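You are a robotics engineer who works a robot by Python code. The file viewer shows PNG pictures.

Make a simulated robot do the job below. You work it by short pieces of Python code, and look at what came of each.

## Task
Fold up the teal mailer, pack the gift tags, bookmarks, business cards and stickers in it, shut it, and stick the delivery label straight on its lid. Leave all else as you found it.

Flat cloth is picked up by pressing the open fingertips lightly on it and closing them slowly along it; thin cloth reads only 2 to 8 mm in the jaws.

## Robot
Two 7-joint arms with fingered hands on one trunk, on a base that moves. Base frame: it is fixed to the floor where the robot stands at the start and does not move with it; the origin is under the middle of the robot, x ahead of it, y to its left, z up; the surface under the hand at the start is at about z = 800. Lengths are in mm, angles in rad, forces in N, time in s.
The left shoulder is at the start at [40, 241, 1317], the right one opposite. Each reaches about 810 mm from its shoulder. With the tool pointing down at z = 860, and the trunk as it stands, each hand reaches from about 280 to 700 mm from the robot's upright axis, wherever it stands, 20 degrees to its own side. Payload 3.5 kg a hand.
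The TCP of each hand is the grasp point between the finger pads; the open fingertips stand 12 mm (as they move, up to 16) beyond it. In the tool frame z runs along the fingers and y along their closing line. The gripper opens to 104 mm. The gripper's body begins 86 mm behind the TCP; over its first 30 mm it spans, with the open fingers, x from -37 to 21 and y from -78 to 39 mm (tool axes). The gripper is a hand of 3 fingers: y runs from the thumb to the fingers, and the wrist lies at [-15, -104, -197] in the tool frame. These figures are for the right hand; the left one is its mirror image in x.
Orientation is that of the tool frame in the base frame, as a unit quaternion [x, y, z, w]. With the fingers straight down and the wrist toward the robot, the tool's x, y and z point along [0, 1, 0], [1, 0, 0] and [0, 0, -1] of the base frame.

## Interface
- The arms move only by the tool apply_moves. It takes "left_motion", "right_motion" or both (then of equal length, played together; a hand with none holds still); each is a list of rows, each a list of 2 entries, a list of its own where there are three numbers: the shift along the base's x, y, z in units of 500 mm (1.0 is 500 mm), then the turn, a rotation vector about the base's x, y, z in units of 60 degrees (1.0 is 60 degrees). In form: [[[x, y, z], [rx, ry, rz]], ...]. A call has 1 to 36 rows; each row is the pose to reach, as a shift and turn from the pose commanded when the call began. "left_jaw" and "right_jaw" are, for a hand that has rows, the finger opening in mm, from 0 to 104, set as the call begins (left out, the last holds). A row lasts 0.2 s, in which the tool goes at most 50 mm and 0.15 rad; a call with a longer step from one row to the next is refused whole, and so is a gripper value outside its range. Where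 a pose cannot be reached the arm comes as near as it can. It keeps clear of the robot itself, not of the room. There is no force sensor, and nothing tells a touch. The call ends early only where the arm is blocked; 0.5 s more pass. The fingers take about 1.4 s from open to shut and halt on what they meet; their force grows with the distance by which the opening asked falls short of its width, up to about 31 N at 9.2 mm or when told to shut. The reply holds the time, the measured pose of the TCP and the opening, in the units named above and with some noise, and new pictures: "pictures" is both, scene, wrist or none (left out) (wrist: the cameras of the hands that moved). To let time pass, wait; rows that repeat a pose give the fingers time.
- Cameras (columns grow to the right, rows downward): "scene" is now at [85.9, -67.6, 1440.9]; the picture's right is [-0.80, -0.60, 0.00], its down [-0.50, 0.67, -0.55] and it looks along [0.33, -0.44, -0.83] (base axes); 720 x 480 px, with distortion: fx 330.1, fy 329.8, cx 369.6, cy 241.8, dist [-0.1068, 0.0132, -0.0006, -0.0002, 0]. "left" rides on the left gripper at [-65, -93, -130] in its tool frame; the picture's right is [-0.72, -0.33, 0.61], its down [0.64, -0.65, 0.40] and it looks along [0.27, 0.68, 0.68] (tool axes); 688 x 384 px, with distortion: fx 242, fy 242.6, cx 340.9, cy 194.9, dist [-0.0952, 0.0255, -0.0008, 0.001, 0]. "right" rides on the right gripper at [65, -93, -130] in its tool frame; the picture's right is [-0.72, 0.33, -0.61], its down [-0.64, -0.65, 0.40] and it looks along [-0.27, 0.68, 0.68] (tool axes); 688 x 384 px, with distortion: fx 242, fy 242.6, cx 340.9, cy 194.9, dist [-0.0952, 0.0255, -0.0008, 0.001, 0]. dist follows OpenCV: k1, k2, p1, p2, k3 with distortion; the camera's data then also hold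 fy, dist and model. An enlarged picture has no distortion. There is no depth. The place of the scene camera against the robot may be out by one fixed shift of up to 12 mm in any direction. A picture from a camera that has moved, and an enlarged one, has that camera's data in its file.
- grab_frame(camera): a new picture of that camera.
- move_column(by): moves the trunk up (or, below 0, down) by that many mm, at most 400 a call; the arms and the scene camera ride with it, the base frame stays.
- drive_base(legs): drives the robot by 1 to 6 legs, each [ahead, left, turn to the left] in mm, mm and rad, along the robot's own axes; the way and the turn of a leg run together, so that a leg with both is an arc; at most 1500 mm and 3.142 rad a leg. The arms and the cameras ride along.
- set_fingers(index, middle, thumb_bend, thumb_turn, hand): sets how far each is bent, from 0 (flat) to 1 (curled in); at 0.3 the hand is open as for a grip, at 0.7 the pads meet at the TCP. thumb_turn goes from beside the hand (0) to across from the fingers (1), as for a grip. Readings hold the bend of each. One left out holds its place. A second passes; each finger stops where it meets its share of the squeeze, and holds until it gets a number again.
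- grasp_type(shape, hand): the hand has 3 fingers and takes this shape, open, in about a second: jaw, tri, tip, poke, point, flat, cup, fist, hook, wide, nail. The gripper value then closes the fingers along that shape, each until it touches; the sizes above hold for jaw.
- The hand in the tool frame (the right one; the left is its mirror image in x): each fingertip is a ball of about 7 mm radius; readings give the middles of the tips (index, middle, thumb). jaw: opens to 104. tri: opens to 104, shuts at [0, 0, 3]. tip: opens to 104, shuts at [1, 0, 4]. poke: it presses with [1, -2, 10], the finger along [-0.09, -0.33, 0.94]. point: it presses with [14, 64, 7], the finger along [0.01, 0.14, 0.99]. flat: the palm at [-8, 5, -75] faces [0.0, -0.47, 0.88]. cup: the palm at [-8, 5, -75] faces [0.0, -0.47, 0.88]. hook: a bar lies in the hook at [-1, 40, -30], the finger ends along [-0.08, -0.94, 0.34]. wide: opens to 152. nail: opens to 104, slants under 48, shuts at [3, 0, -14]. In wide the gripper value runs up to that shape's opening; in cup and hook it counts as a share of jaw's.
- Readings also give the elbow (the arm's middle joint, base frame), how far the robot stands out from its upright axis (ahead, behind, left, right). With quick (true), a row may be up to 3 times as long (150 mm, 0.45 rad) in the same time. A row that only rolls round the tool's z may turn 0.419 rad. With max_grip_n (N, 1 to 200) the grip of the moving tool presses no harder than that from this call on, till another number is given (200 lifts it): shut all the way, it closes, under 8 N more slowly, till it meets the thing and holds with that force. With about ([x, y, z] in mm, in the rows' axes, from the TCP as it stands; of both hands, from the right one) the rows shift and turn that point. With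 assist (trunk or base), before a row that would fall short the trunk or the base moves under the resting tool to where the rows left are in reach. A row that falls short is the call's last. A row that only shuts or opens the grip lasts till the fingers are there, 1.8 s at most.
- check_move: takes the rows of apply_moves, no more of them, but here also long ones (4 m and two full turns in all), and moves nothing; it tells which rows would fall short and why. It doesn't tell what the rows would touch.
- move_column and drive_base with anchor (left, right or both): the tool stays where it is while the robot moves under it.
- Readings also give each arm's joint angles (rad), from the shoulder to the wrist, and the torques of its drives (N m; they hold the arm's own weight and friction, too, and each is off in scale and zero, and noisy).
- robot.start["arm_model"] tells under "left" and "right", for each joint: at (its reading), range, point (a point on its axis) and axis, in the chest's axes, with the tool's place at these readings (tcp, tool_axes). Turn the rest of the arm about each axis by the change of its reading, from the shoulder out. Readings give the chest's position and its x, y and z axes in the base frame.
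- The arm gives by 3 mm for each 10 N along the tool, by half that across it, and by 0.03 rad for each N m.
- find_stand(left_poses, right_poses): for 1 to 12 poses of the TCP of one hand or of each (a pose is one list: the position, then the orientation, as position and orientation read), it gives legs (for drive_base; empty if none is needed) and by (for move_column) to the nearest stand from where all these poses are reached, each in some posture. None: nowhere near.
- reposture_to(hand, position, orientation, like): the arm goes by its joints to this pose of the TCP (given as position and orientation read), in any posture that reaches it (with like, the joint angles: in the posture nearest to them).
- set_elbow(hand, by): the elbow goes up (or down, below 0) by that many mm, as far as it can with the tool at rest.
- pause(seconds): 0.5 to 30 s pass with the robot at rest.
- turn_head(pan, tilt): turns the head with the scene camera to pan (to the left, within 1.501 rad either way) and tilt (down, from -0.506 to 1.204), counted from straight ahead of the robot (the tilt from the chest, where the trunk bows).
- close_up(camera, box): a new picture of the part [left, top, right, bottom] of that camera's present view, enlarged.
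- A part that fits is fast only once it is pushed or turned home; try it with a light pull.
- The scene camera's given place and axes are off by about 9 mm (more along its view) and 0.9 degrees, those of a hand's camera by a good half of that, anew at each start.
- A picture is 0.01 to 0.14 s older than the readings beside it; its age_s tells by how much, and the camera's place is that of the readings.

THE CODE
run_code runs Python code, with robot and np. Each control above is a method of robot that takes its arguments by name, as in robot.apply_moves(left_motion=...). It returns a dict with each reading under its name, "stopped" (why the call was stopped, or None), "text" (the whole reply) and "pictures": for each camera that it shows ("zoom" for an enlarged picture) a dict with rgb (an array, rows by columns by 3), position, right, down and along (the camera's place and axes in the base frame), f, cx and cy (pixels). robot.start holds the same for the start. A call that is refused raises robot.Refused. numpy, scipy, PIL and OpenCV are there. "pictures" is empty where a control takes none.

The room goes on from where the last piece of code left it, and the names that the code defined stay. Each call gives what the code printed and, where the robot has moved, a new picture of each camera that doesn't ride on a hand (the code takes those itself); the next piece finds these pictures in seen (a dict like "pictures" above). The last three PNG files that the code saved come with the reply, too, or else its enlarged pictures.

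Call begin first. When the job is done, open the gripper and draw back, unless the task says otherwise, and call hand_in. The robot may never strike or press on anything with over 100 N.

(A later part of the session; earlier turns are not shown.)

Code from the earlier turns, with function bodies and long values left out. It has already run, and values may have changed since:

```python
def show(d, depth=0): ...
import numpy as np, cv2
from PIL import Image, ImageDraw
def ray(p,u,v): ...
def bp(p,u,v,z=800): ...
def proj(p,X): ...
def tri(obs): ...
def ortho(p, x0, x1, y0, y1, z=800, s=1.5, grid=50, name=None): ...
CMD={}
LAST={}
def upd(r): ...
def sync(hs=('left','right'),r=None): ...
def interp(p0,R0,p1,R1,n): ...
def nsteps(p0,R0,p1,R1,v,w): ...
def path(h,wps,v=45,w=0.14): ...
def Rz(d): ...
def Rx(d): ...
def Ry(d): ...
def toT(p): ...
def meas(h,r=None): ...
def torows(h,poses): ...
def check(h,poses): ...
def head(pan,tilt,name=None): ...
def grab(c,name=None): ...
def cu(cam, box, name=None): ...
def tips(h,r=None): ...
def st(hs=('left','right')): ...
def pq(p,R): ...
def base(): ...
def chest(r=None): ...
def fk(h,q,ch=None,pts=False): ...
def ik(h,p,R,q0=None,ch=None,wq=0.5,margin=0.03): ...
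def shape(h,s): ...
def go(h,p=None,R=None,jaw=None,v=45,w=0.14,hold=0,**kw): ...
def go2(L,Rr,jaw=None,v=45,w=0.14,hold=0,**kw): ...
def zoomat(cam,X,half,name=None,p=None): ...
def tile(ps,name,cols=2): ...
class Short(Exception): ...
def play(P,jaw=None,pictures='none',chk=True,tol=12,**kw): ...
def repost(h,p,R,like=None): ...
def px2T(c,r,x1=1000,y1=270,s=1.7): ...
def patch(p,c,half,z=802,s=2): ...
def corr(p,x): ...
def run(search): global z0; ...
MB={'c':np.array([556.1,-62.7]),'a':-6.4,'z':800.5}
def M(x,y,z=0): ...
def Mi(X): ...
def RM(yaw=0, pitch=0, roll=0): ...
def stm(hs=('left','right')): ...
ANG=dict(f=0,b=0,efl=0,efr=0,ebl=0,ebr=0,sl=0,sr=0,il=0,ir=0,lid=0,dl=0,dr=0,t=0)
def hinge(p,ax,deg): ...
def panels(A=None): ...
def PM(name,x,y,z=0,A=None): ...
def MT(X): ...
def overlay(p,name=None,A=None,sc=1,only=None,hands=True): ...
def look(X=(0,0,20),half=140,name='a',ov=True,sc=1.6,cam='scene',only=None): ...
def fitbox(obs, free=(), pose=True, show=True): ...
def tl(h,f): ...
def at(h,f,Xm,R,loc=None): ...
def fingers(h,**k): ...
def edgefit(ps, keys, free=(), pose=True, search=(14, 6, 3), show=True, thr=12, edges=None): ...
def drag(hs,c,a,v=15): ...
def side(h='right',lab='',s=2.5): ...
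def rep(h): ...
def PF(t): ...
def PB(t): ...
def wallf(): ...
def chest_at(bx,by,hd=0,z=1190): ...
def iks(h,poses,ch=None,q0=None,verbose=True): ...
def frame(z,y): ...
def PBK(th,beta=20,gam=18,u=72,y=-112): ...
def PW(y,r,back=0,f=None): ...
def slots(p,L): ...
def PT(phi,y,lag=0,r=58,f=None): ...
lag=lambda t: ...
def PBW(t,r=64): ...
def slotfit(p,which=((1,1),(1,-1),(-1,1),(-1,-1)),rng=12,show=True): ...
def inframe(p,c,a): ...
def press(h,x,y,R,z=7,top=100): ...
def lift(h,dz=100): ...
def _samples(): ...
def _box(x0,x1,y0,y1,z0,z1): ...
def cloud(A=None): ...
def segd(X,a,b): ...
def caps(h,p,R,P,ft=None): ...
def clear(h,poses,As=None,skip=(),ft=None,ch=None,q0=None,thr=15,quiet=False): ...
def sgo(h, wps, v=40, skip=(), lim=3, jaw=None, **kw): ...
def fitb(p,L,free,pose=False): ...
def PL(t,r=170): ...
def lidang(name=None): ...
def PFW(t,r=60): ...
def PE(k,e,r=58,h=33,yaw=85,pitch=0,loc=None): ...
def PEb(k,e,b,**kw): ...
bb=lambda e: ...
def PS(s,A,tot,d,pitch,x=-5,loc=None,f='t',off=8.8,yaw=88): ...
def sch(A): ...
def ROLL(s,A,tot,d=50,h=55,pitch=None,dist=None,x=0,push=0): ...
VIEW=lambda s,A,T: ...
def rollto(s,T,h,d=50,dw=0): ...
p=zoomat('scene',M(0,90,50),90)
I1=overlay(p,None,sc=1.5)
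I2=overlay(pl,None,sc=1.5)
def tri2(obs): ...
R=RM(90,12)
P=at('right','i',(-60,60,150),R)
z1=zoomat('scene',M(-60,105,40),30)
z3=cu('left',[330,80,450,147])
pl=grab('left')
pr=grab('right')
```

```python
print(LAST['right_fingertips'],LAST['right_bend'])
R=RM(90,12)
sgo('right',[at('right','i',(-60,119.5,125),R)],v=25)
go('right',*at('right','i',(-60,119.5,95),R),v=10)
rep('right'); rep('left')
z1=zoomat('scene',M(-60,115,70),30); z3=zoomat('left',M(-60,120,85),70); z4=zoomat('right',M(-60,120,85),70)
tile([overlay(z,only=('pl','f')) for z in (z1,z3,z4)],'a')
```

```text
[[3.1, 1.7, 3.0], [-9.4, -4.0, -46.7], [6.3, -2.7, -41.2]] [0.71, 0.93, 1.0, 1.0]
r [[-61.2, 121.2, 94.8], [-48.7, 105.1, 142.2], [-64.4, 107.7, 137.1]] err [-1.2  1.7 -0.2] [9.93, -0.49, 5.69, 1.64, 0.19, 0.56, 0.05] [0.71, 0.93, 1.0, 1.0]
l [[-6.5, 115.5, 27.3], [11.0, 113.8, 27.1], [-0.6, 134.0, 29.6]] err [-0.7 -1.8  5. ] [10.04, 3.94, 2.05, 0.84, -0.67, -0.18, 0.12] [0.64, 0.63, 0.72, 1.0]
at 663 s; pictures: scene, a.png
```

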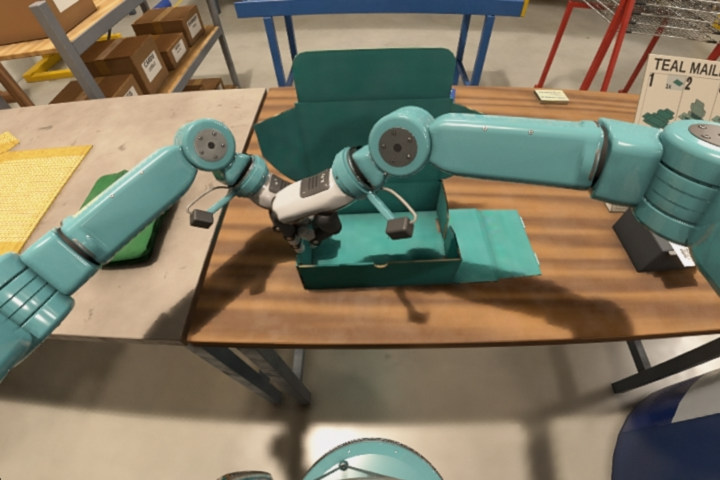

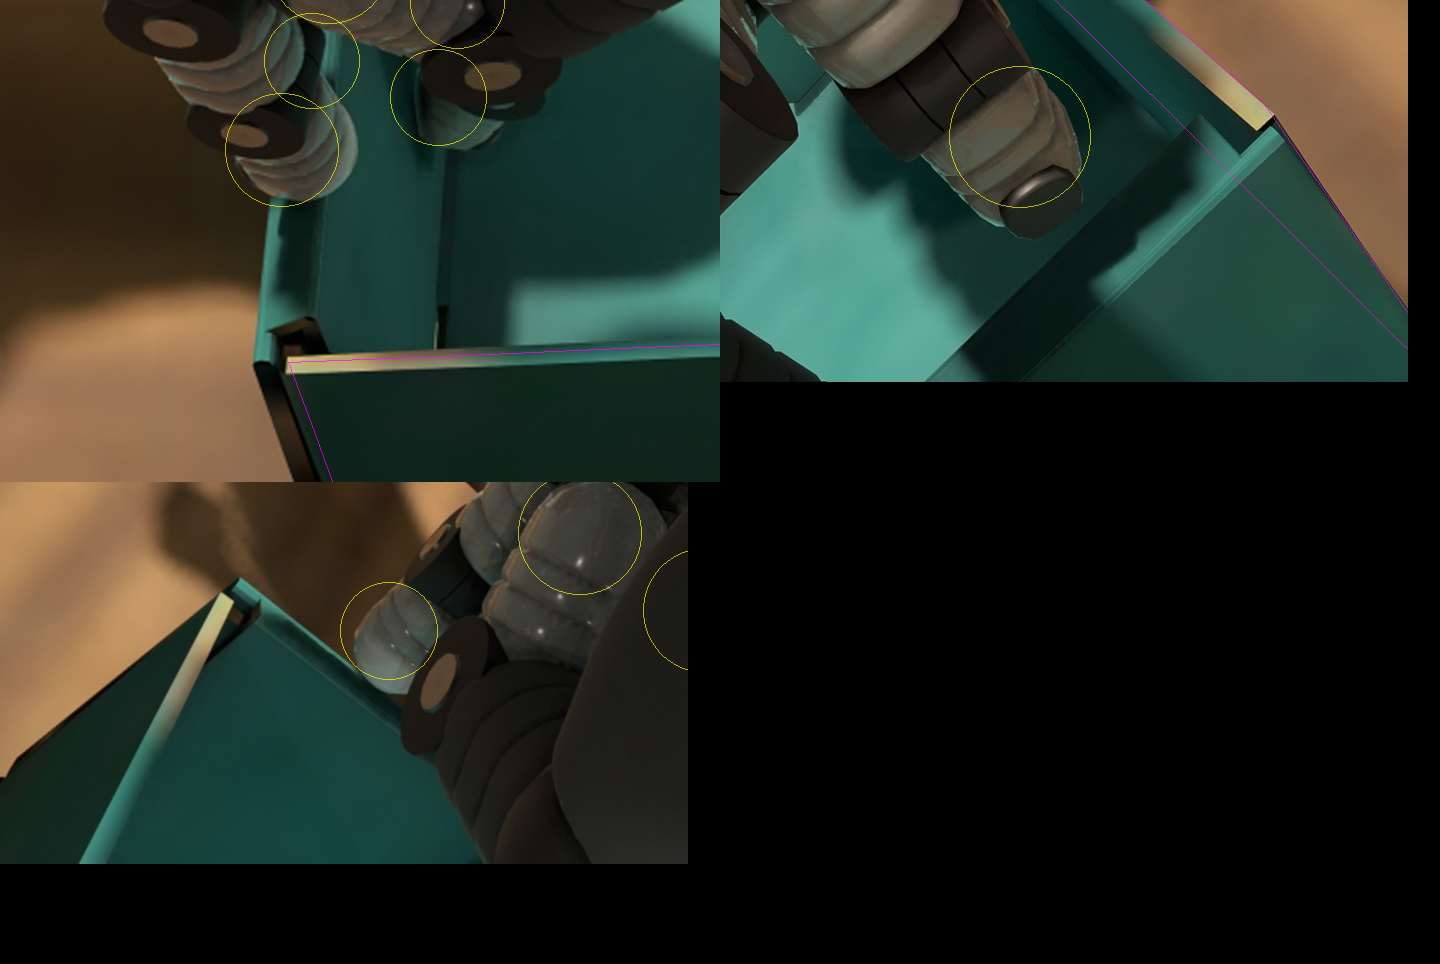

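```python
ims=[]
p0=CMD['right'][0].copy()
for dz in (6,9,12,15):
    go('right',p0-[0,0,dz],v=3,hold=1); rep('right')
    if dz in(9,15):
        ims+=[zoomat('scene',M(-60,112,55),25),zoomat('left',M(-65,120,80),70)]
rep('left')
tile(ims,'a')
```

```text
r [[-61.7, 119.8, 89.7], [-49.0, 103.9, 137.1], [-64.7, 106.2, 132.0]] err [-1.7  0.3  0.7] [9.53, -0.08, 5.98, 1.57, 0.23, 0.52, 0.04] [0.71, 0.93, 1.0, 1.0]
r [[-59.9, 117.9, 88.9], [-48.7, 104.0, 137.0], [-64.4, 106.4, 131.9]] err [-1.4  0.4  3.6] [9.2, -0.32, 5.1, 1.28, 0.12, 0.36, 0.05] [0.71, 0.93, 1.0, 1.0]
r [[-58.1, 118.4, 87.1], [-47.5, 104.4, 134.7], [-63.2, 106.9, 129.6]] err [-0.1  1.   4.3] [8.03, 0.29, 3.5, 0.08, -0.43, -0.01, -0.08] [0.71, 0.93, 1.0, 1.0]
r [[-59.1, 119.3, 86.7], [-47.4, 104.4, 134.8], [-63.2, 106.8, 129.7]] err [-0.1  1.2  7.5] [6.85, 0.6, 1.46, -0.38, -0.94, -0.32, -0.14] [0.71, 0.93, 1.0, 1.0]
l [[-6.6, 115.7, 27.0], [10.9, 114.0, 26.8], [-0.8, 134.2, 29.4]] err [-0.9 -1.6  4.8] [10.36, 2.9, 1.56, 1.49, -0.44, -0.36, 0.25] [0.64, 0.64, 0.72, 1.0]
at 667 s; pictures: scene, a.png
```

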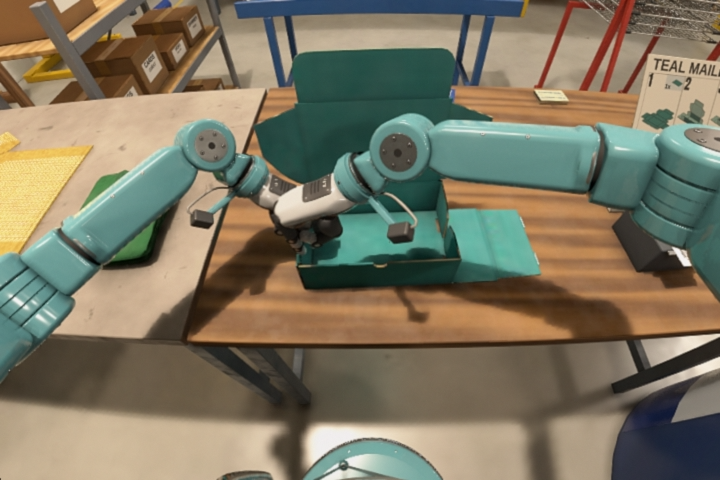

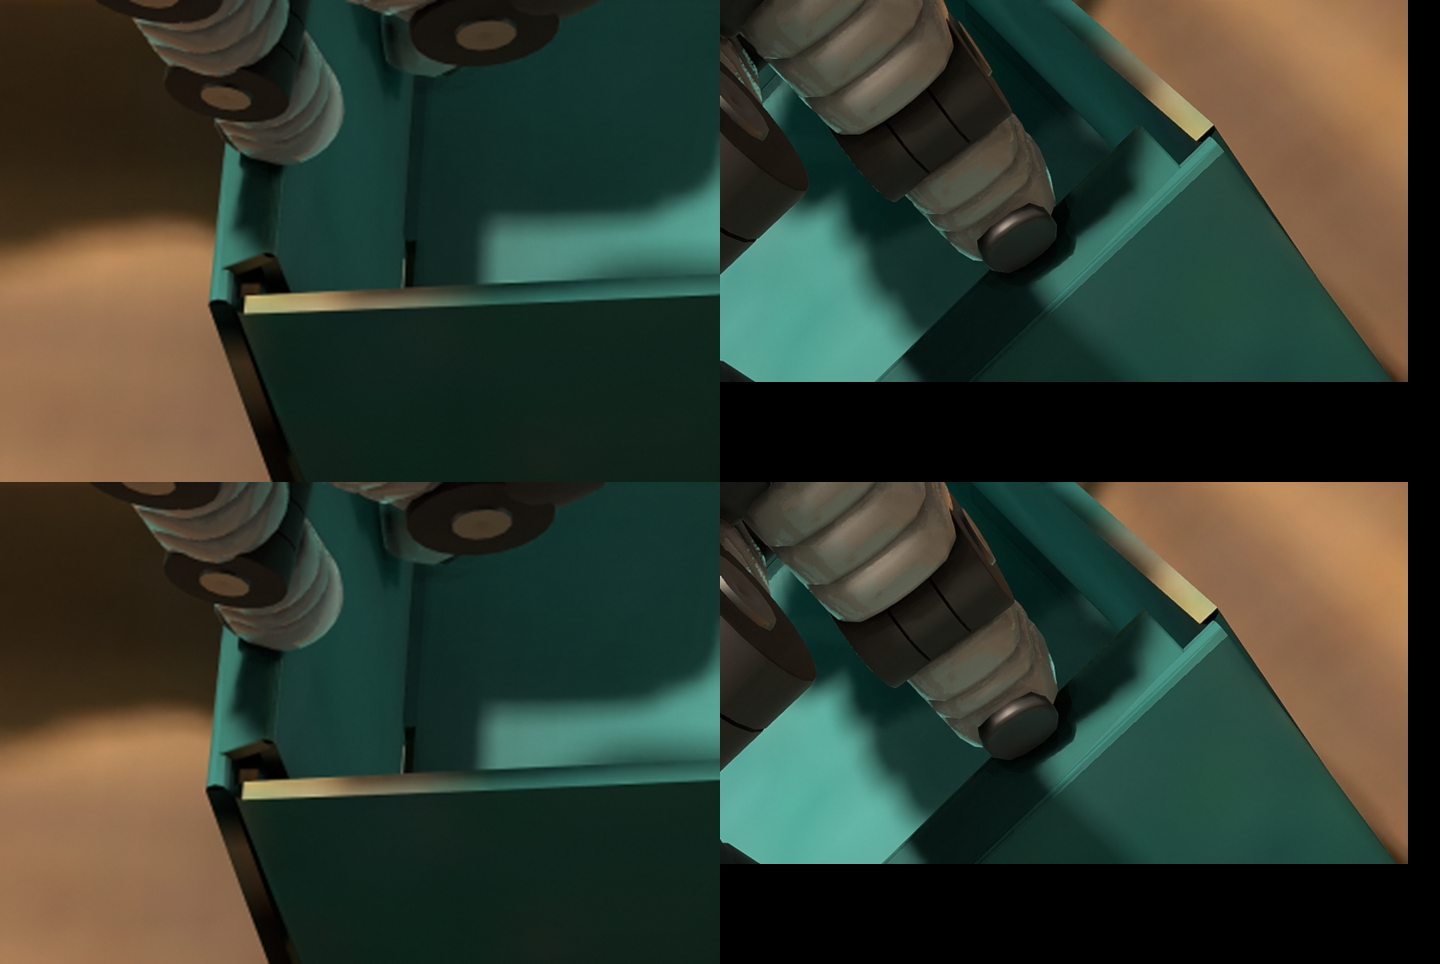

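```python
pr=grab('right'); print(Mi(pr['position']))
za=zoomat('right',M(-40,118,0),55); zb=zoomat('right',M(40,118,0),55); zc=zoomat('scene',M(-30,119,0),12)
tile([pr,za,zb,zc],'a')
```

```text
[-118.68     2.912  190.078]
at 667 s; pictures: a.png
```

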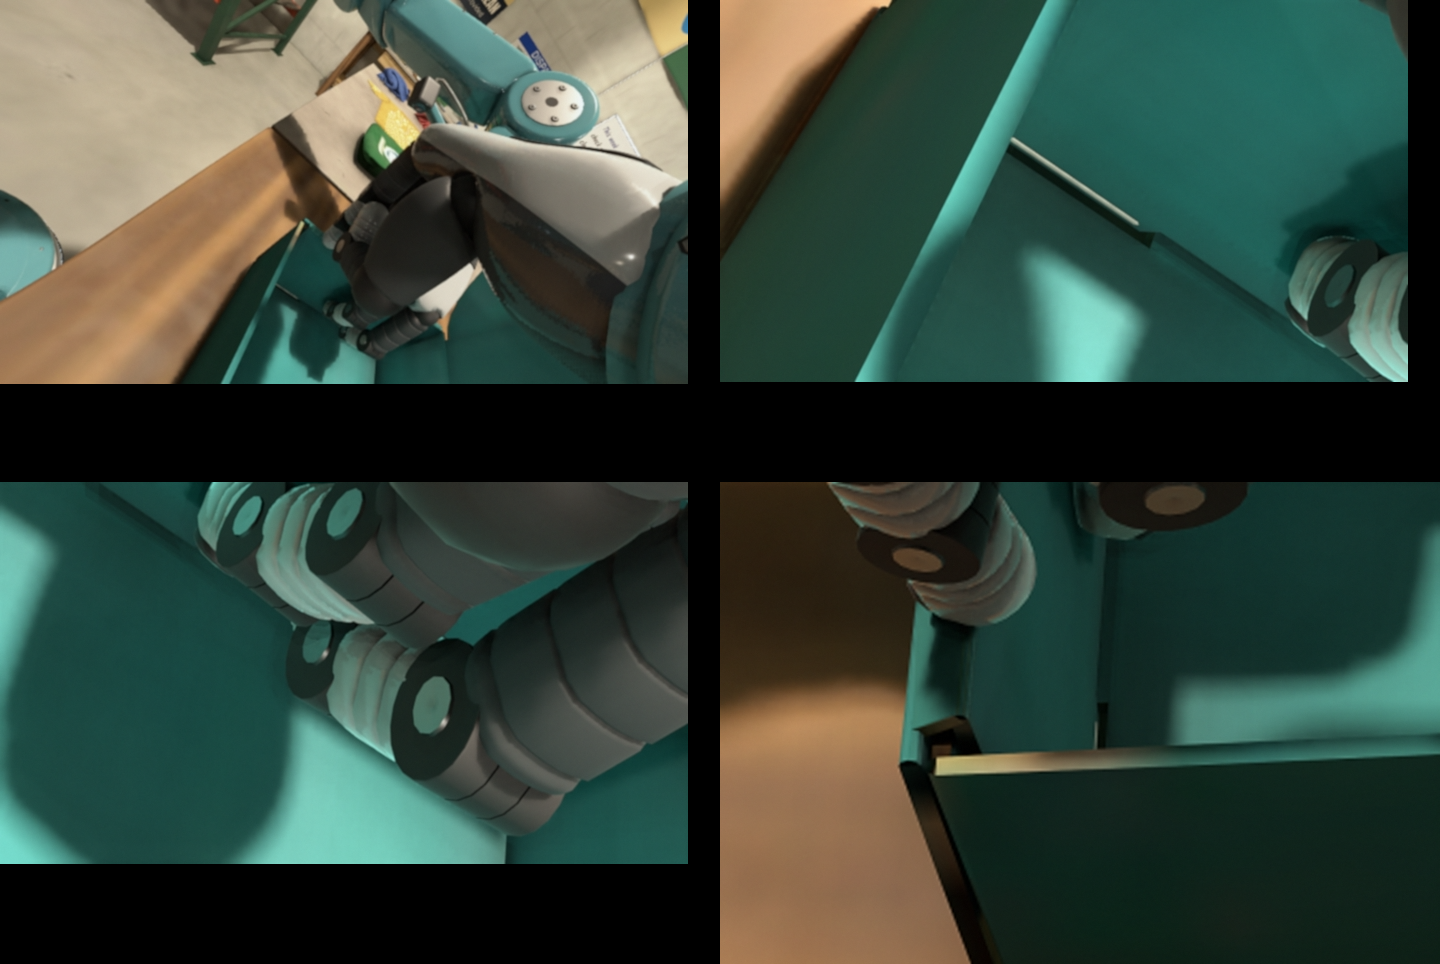

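```python
for nm,a,b in (('bead end',(418,223),(377,240)),('slot corner',(430,246),(388,220)),('slot corner2',(434,233),(378,220))):
    X,e=tri2([(za,)+a,(zc,)+b]); print(nm,Mi(X).round(1),round(e,1))
print(Mi(bp(za,430,246,z=MB['z'])),Mi(bp(za,434,233,z=MB['z'])),Mi(bp(za,418,223,z=MB['z'])))
zd=zoomat('right',M(-30,118,0),25)
Image.fromarray(np.clip((zd['rgb']/255.)**0.6*255,0,255).astype(np.uint8)).resize((1376,764),Image.BICUBIC).save('a.png')
Image.fromarray(np.clip((zc['rgb']/255.)**0.5*255,0,255).astype(np.uint8)[150:350,250:500]).resize((1000,800),Image.BICUBIC).save('b.png')
```

```text
bead end [-28.8 118.3   1.4] 0.4
slot corner [-24.7 117.2  -0.1] 0.3
slot corner2 [-25.7 118.3   1.6] 0.3
[-24.37  117.381   0.   ] [-24.487 119.533   0.   ] [-27.703 119.4     0.   ]
at 667 s; pictures: a.png, b.png
```

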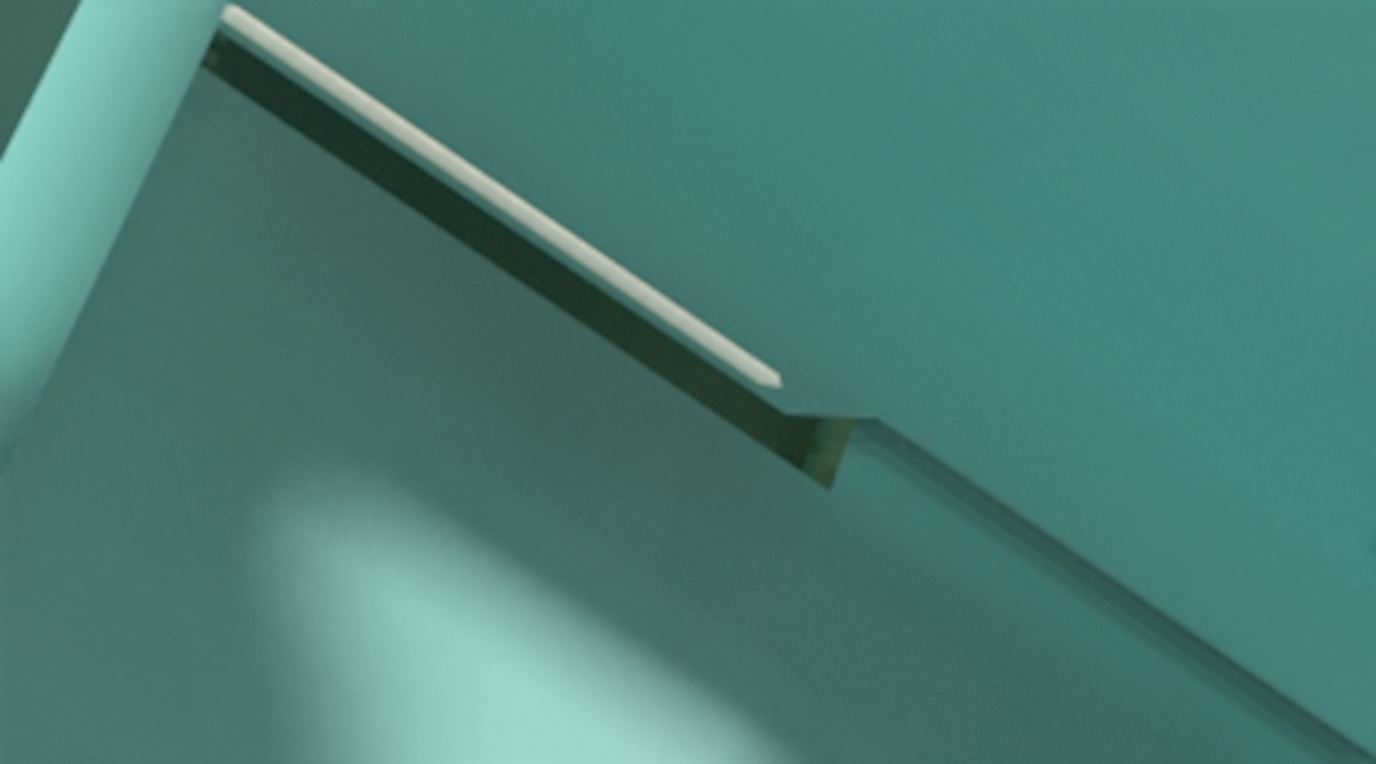

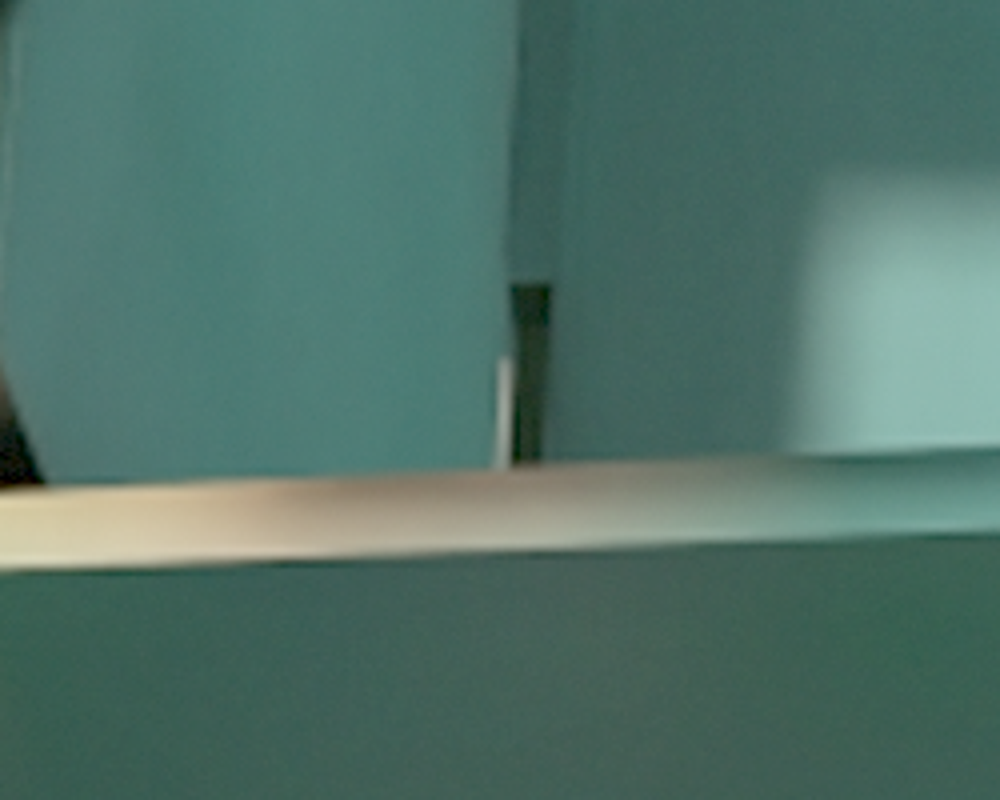

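```python
def br(p,g=0.6): return np.clip((p['rgb']/255.)**g*255,0,255).astype(np.uint8)
ims=[br(zoomat('right',M(-30,118,0),25)),br(zoomat('left',M(-72,120,78),35))]
for dz in (18,21):
    go('right',p0-[0,0,dz],v=2,hold=2,tol=16); rep('right')
    ims+=[br(zoomat('right',M(-30,118,0),25)),br(zoomat('left',M(-72,120,78),35))]
rep('left')
tile(ims,'a')
```

```text
r [[-60.5, 118.9, 87.4], [-48.9, 103.9, 135.5], [-64.6, 106.4, 130.4]] err [-1.4  0.8 11.2] [5.97, 1.06, 0.15, -0.99, -1.38, -0.57, -0.23] [0.71, 0.93, 1.0, 1.0]
r [[-61.0, 122.1, 85.6], [-48.6, 105.3, 133.4], [-64.3, 107.8, 128.4]] err [-1.3  2.4 12.2] [5.21, 1.49, -1.33, -1.36, -1.77, -0.83, -0.34] [0.7, 0.93, 1.0, 1.0]
l [[-6.5, 118.3, 25.6], [11.0, 116.6, 25.4], [0.2, 138.2, 28.4]] err [-0.8  1.   3.4] [10.9, 1.95, 2.14, 2.19, 0.1, -0.13, 0.27] [0.64, 0.63, 0.72, 1.0]
at 669 s; pictures: scene, a.png
```

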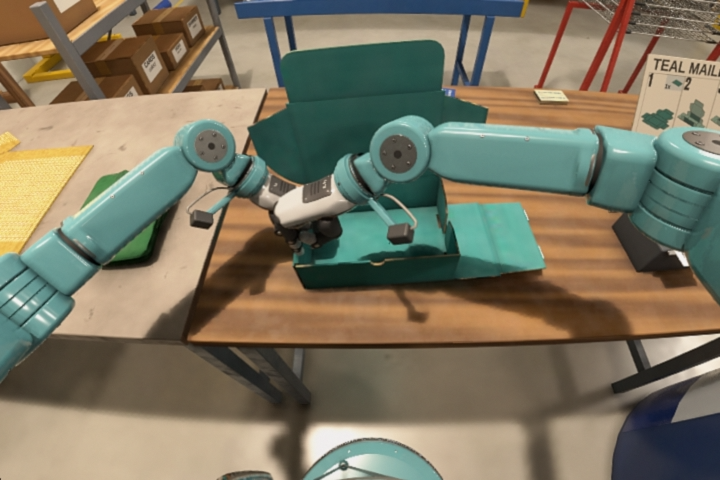

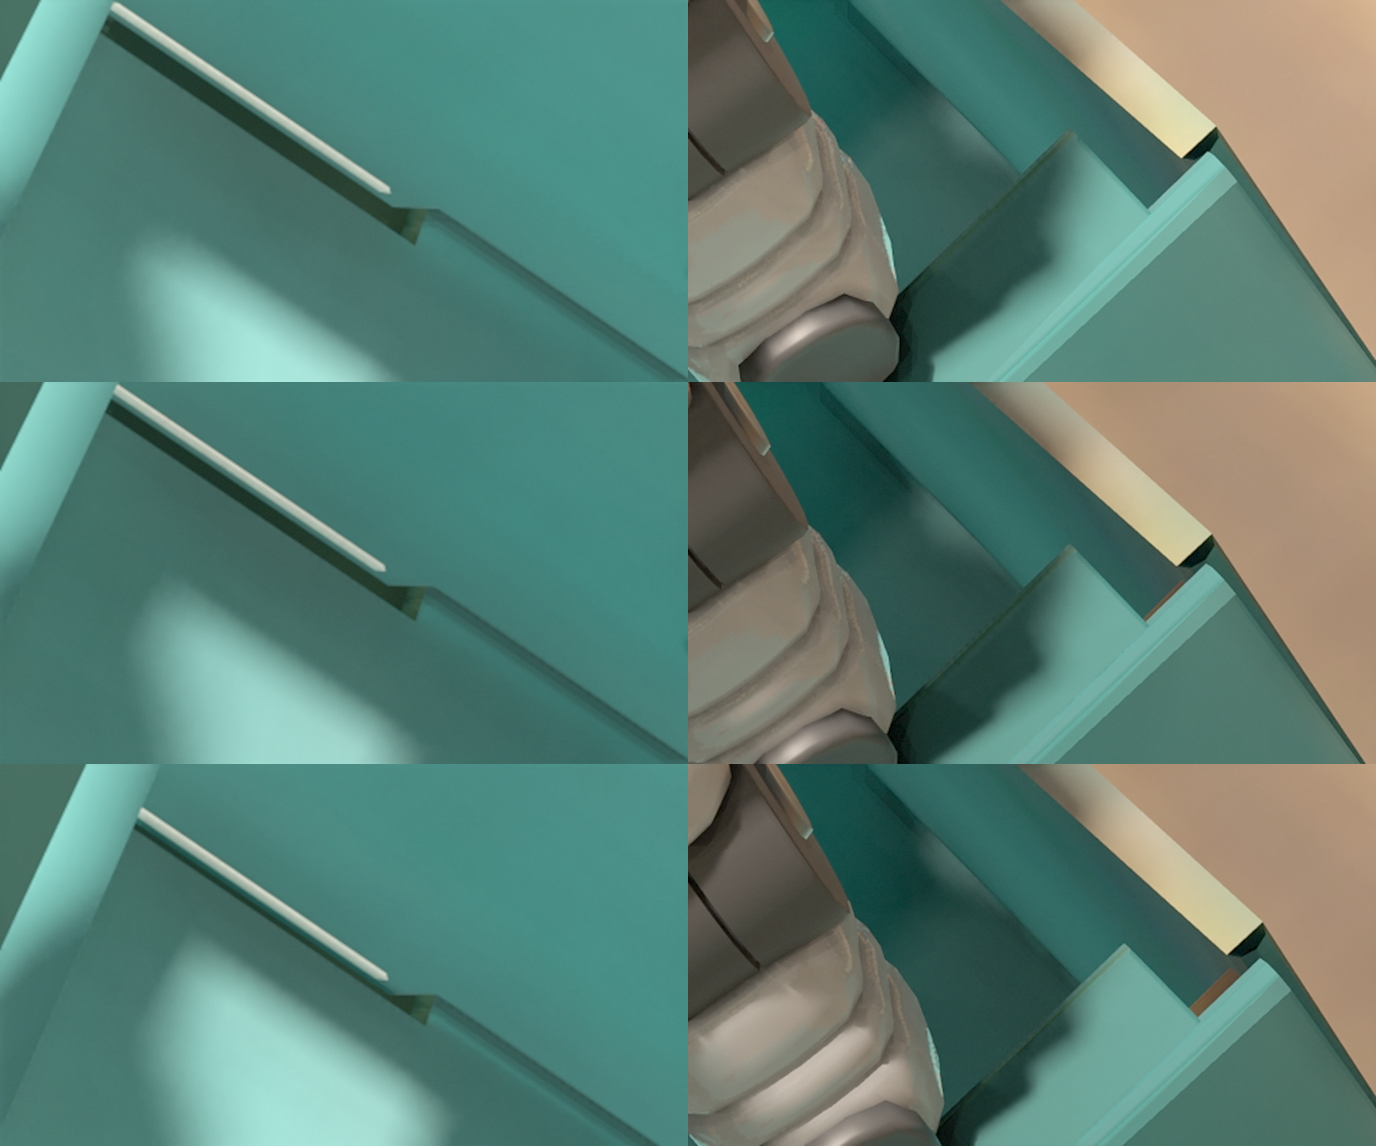

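```python
go('right',p0-[0,2,14],v=2,hold=2,tol=16); rep('right'); rep('left')
zd=zoomat('right',M(-30,118,0),25); zc=zoomat('scene',M(-30,119,0),12); ze=zoomat('left',M(-72,120,78),35); zf=zoomat('scene',M(-60,112,55),25)
tile([br(zd),br(zc,0.5),br(ze),br(zf)],'a')
```

```text
r [[-60.9, 118.7, 86.0], [-48.6, 102.4, 133.9], [-64.3, 104.8, 128.9]] err [-1.1  1.   5.6] [7.61, 0.16, 2.83, -0.12, -0.65, -0.05, -0.13] [0.7, 0.93, 1.0, 1.0]
l [[-4.9, 116.6, 26.0], [10.7, 115.2, 26.7], [0.5, 135.5, 29.9]] err [ 0.8 -0.7  3.8] [11.06, 3.09, 2.87, 1.78, -0.09, -0.44, 0.21] [0.64, 0.64, 0.73, 1.0]
at 671 s; pictures: scene, a.png
```

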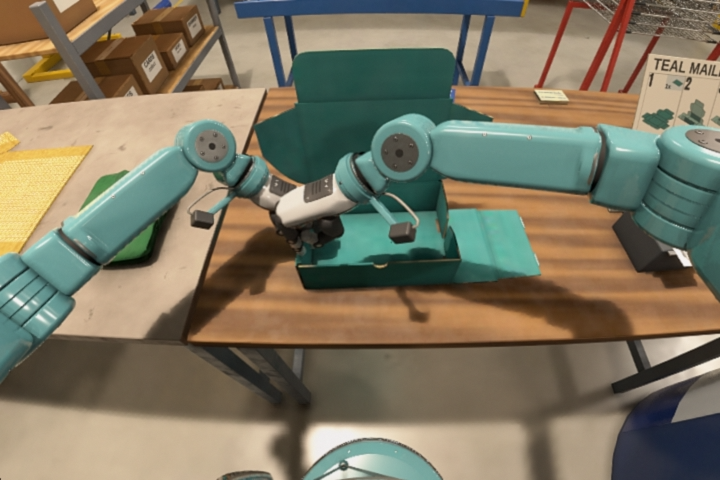

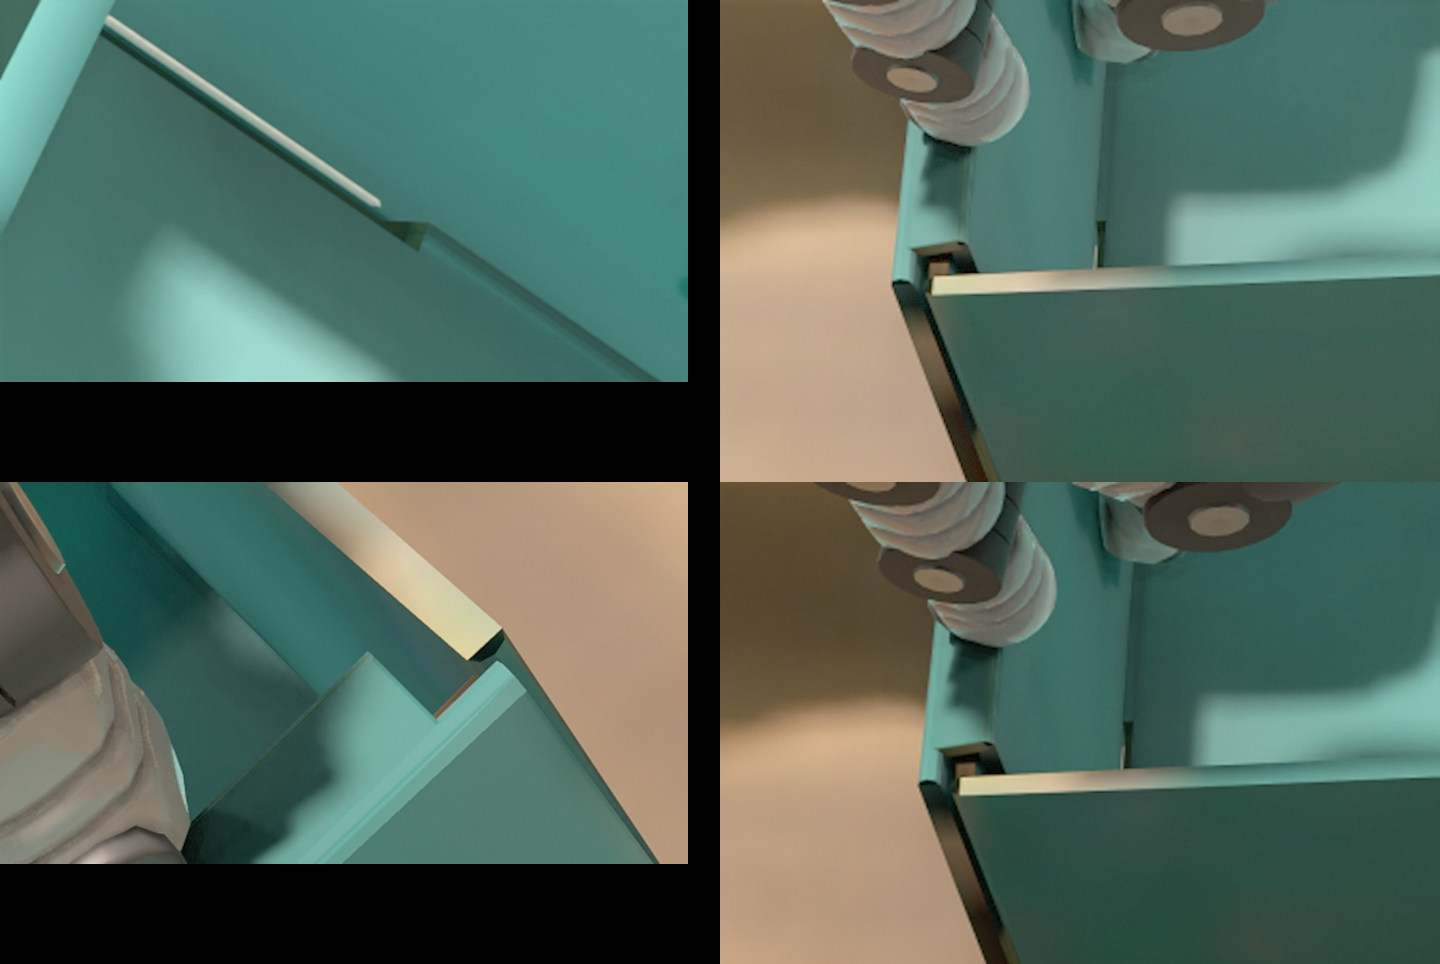

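```python
for nm,o in (('bead end',[(zd,381,205),(zc,377,240)]),('spine inner',[(ze,370,171),(zf,271,262)]),('spine outer',[(ze,437,236),(zf,217,269)])):
    X,e=tri2(o); print(nm,Mi(X).round(1),round(e,1))
ims=[]
for dz in (18,21):
    go('right',p0-[0,4,dz],v=2,hold=3,tol=17); rep('right')
    ims+=[br(zoomat('right',M(-30,118,0),25)),br(zoomat('scene',M(-60,112,55),25))]
rep('left')
tile(ims,'a')
```

```text
bead end [-27.9 118.6   0.1] 0.2
spine inner [-74.9 119.2  76.8] 0.8
spine outer [-74.9 125.8  75.8] 0.8
r [[-59.2, 118.4, 86.9], [-47.8, 102.2, 134.3], [-63.5, 104.6, 129.2]] err [-0.2  3.1 10. ] [6.65, 1.43, 0.65, 0.12, -0.75, -1.1, -0.09] [0.7, 0.93, 1.0, 1.0]
r [[-59.2, 118.2, 86.7], [-47.9, 101.8, 134.1], [-63.6, 104.4, 129.0]] err [-0.2  2.9 12.8] [4.88, 1.92, -1.7, -0.68, -1.41, -1.59, -0.22] [0.7, 0.93, 1.0, 1.0]
l [[-5.0, 116.5, 25.8], [10.7, 115.1, 26.5], [-0.6, 134.8, 29.4]] err [ 0.7 -0.8  3.6] [10.75, 3.73, 2.65, 2.21, -0.04, -0.64, 0.3] [0.63, 0.64, 0.74, 1.0]
at 674 s; pictures: scene, a.png
```

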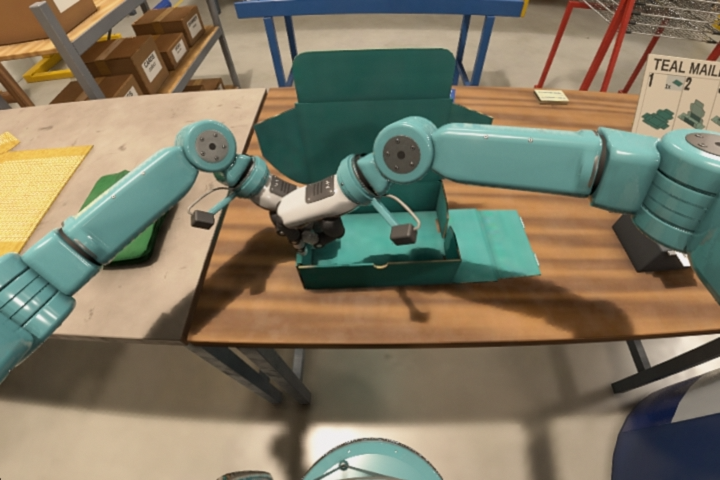

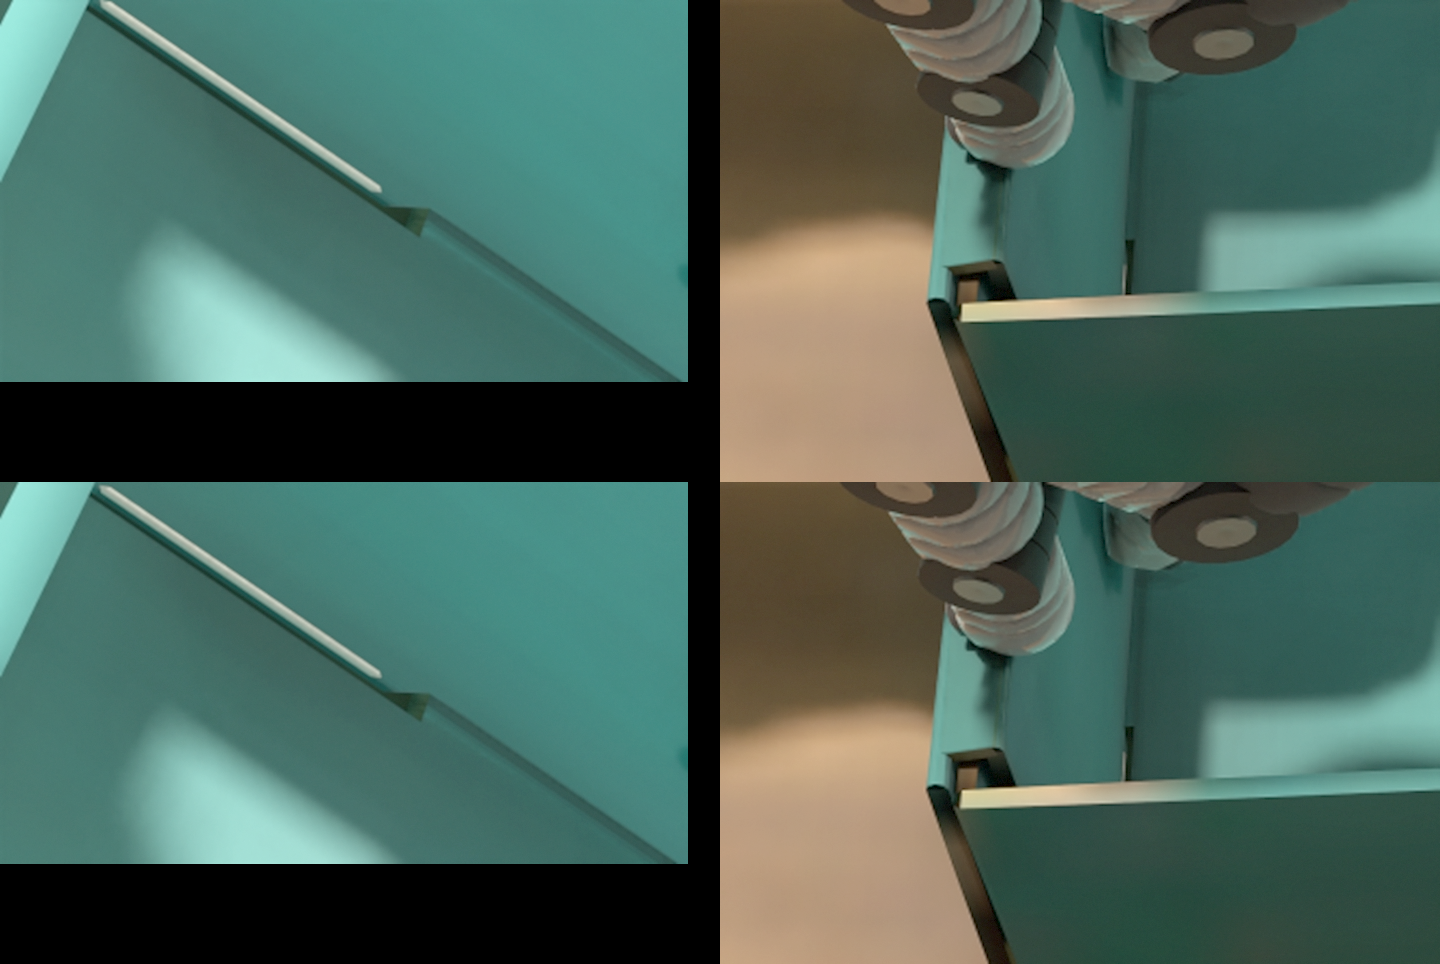

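```python
go('right',p0-[0,2.5,14],v=2,hold=1,tol=17); rep('right')
go('left',CMD['left'][0]+[0,0,3],v=1.5,hold=1); rep('left')
ims=[br(zoomat('right',M(-30,118,0),25)),br(zoomat('scene',M(-60,112,55),25))]
go('left',jaw=15,hold=3); rep('left'); print(LAST['left_grip_width'])
ims+=[br(zoomat('right',M(-30,118,0),25)),br(zoomat('scene',M(-60,112,55),25))]
go('left',jaw=26,hold=3); rep('left'); print(LAST['left_grip_width'])
ims+=[br(zoomat('right',M(-30,118,0),25)),br(zoomat('scene',M(-60,112,55),25))]
rep('right')
tile(ims,'a')
```

```text
r [[-59.8, 117.8, 87.4], [-47.9, 101.8, 134.4], [-63.6, 104.2, 129.3]] err [-0.4  1.   6.1] [7.94, 0.09, 3.15, 0.68, -0.31, -0.24, -0.03] [0.7, 0.93, 1.0, 1.0]
l [[-5.3, 117.6, 24.2], [10.4, 116.2, 24.8], [-0.3, 136.7, 27.8]] err [ 0.4  0.3 -1. ] [12.95, 3.18, 3.67, 2.55, 0.11, -0.06, 0.22] [0.63, 0.64, 0.74, 1.0]
l [[-6.1, 115.6, 23.7], [10.2, 114.6, 24.4], [-0.3, 138.3, 26.8]] err [-0.   0.5 -0.5] [13.77, 1.91, 4.18, 2.75, 0.29, 0.22, 0.35] [0.61, 0.62, 0.66, 1.0]
12.9
l [[-4.4, 111.2, 25.9], [11.9, 110.9, 25.8], [1.6, 152.1, 27.7]] err [ 0.7 -0.   1.5] [13.35, 2.12, 3.95, 2.99, 0.24, 0.27, 0.24] [0.6, 0.6, 0.6, 1.0]
27.3
r [[-57.9, 117.6, 85.1], [-46.5, 100.6, 133.1], [-62.2, 103.0, 128.0]] err [ 1.  -0.2  4.7] [8.05, 0.13, 3.48, 1.0, -0.28, 0.1, -0.06] [0.69, 0.93, 1.0, 1.0]
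at 679 s; pictures: scene, a.png
```

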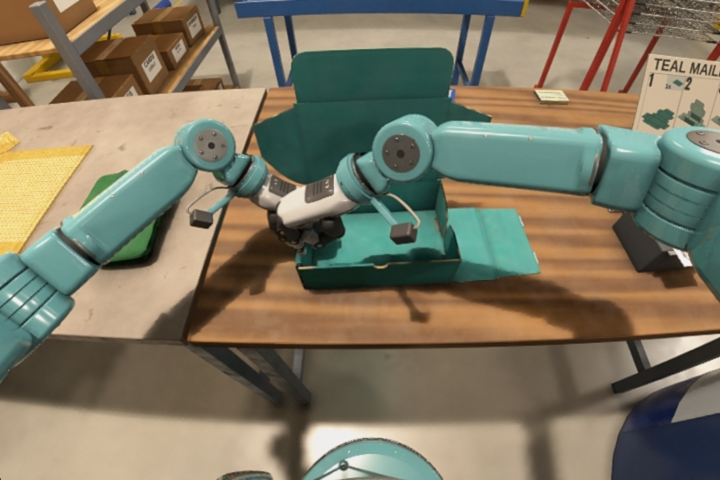

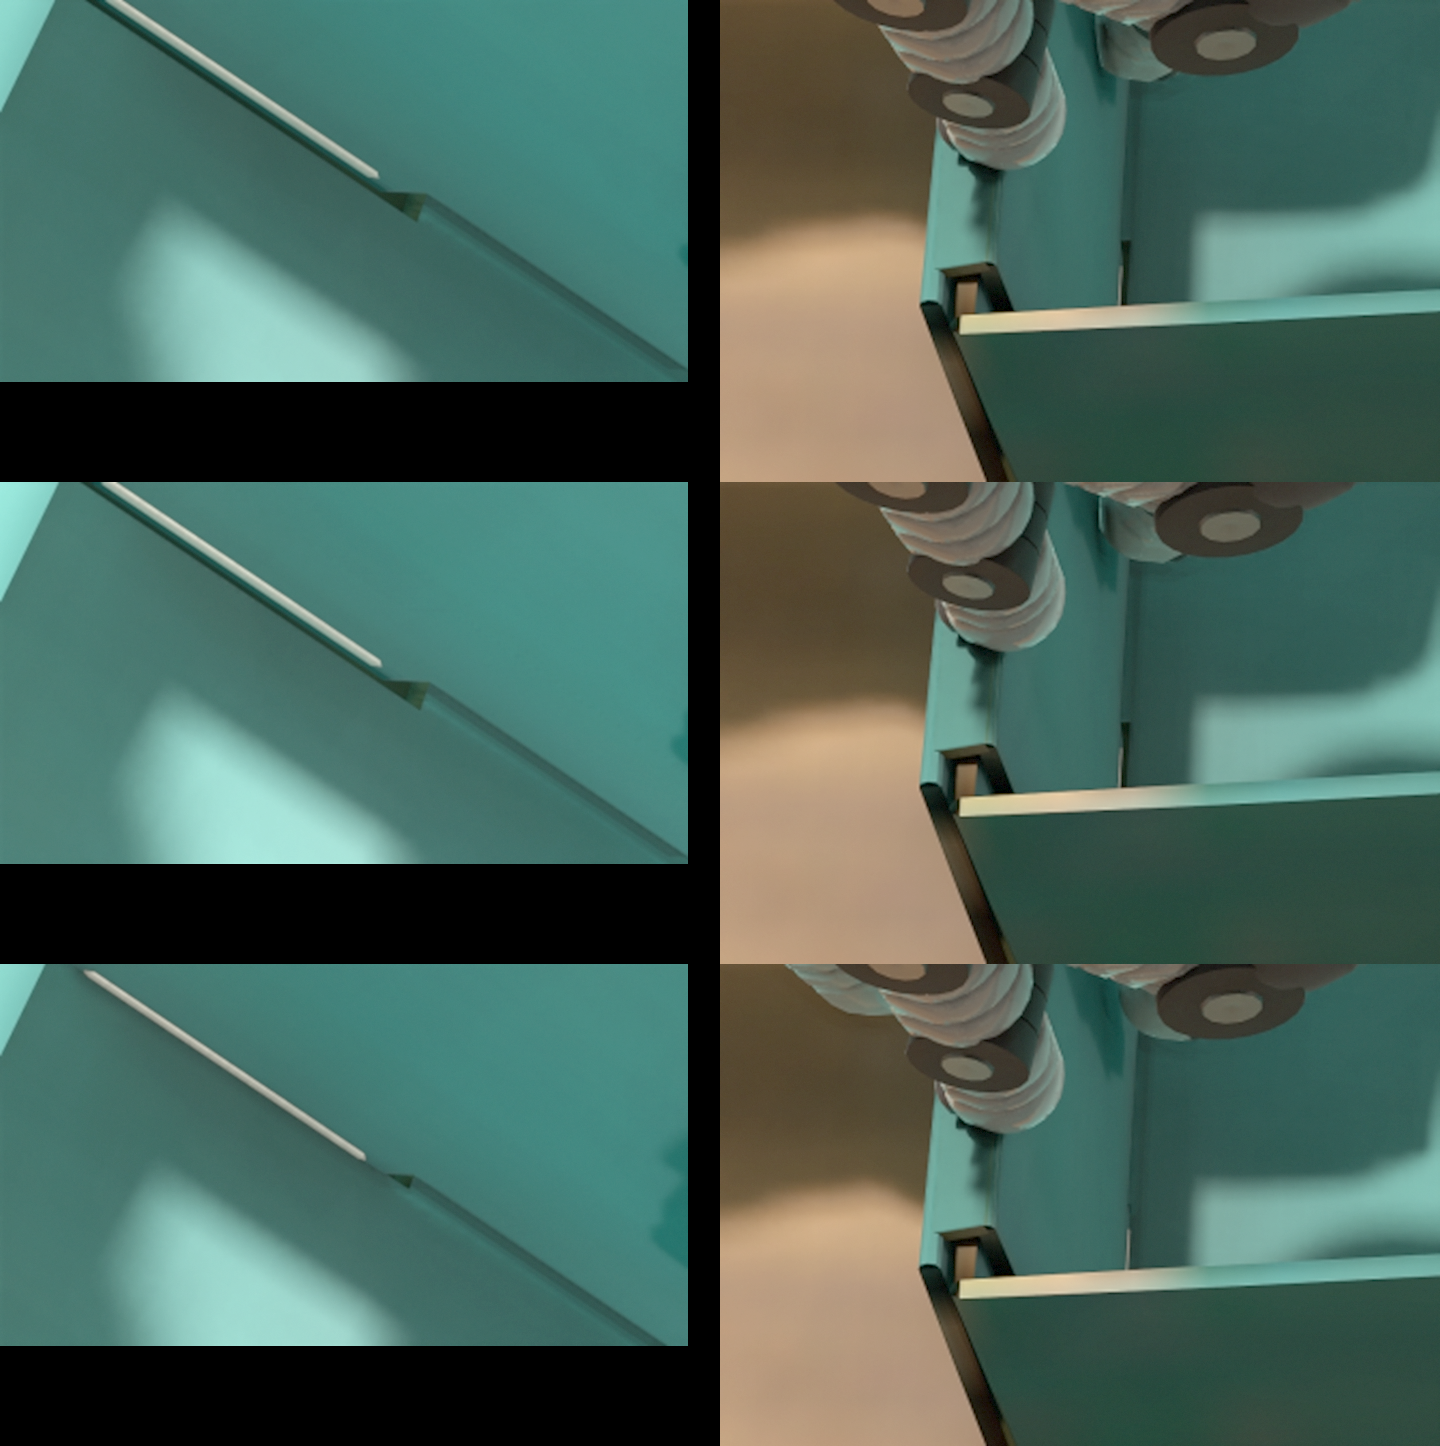

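```python
ims=[]
go('left',CMD['left'][0]+Rz(MB['a']).apply([0,-3,0]),v=1.5,hold=1); rep('left')
for dz in (11,8,3):
    go('right',p0-[0,2,dz],v=1.5,hold=2,tol=17); rep('right')
    ims+=[br(zoomat('right',M(-30,118,0),25)),br(zoomat('scene',M(-60,112,55),25))]
tile(ims,'a')
```

```text
l [[-4.7, 109.0, 25.2], [11.6, 108.7, 25.0], [1.2, 149.9, 26.9]] err [0.4 0.8 0.7] [13.55, 1.89, 3.85, 3.1, 0.21, 0.26, 0.27] [0.6, 0.6, 0.6, 1.0]
r [[-59.3, 121.1, 86.1], [-48.0, 102.2, 133.7], [-63.8, 104.6, 128.6]] err [-0.5  0.6  2.3] [8.86, -0.35, 5.11, 1.81, 0.23, 0.38, 0.03] [0.68, 0.93, 1.0, 1.0]
r [[-60.0, 115.1, 86.8], [-47.7, 102.1, 134.5], [-63.4, 104.5, 129.4]] err [-0.3  0.6  0.1] [9.43, -0.39, 5.68, 1.78, 0.3, 0.52, 0.02] [0.71, 0.93, 1.0, 1.0]
r [[-58.9, 117.5, 91.9], [-47.3, 102.1, 140.2], [-63.0, 104.5, 135.1]] err [0.1 0.5 0.8] [9.82, -0.19, 5.98, 1.62, 0.3, 0.51, 0.03] [0.71, 0.93, 1.0, 1.0]
at 683 s; pictures: scene, a.png
```

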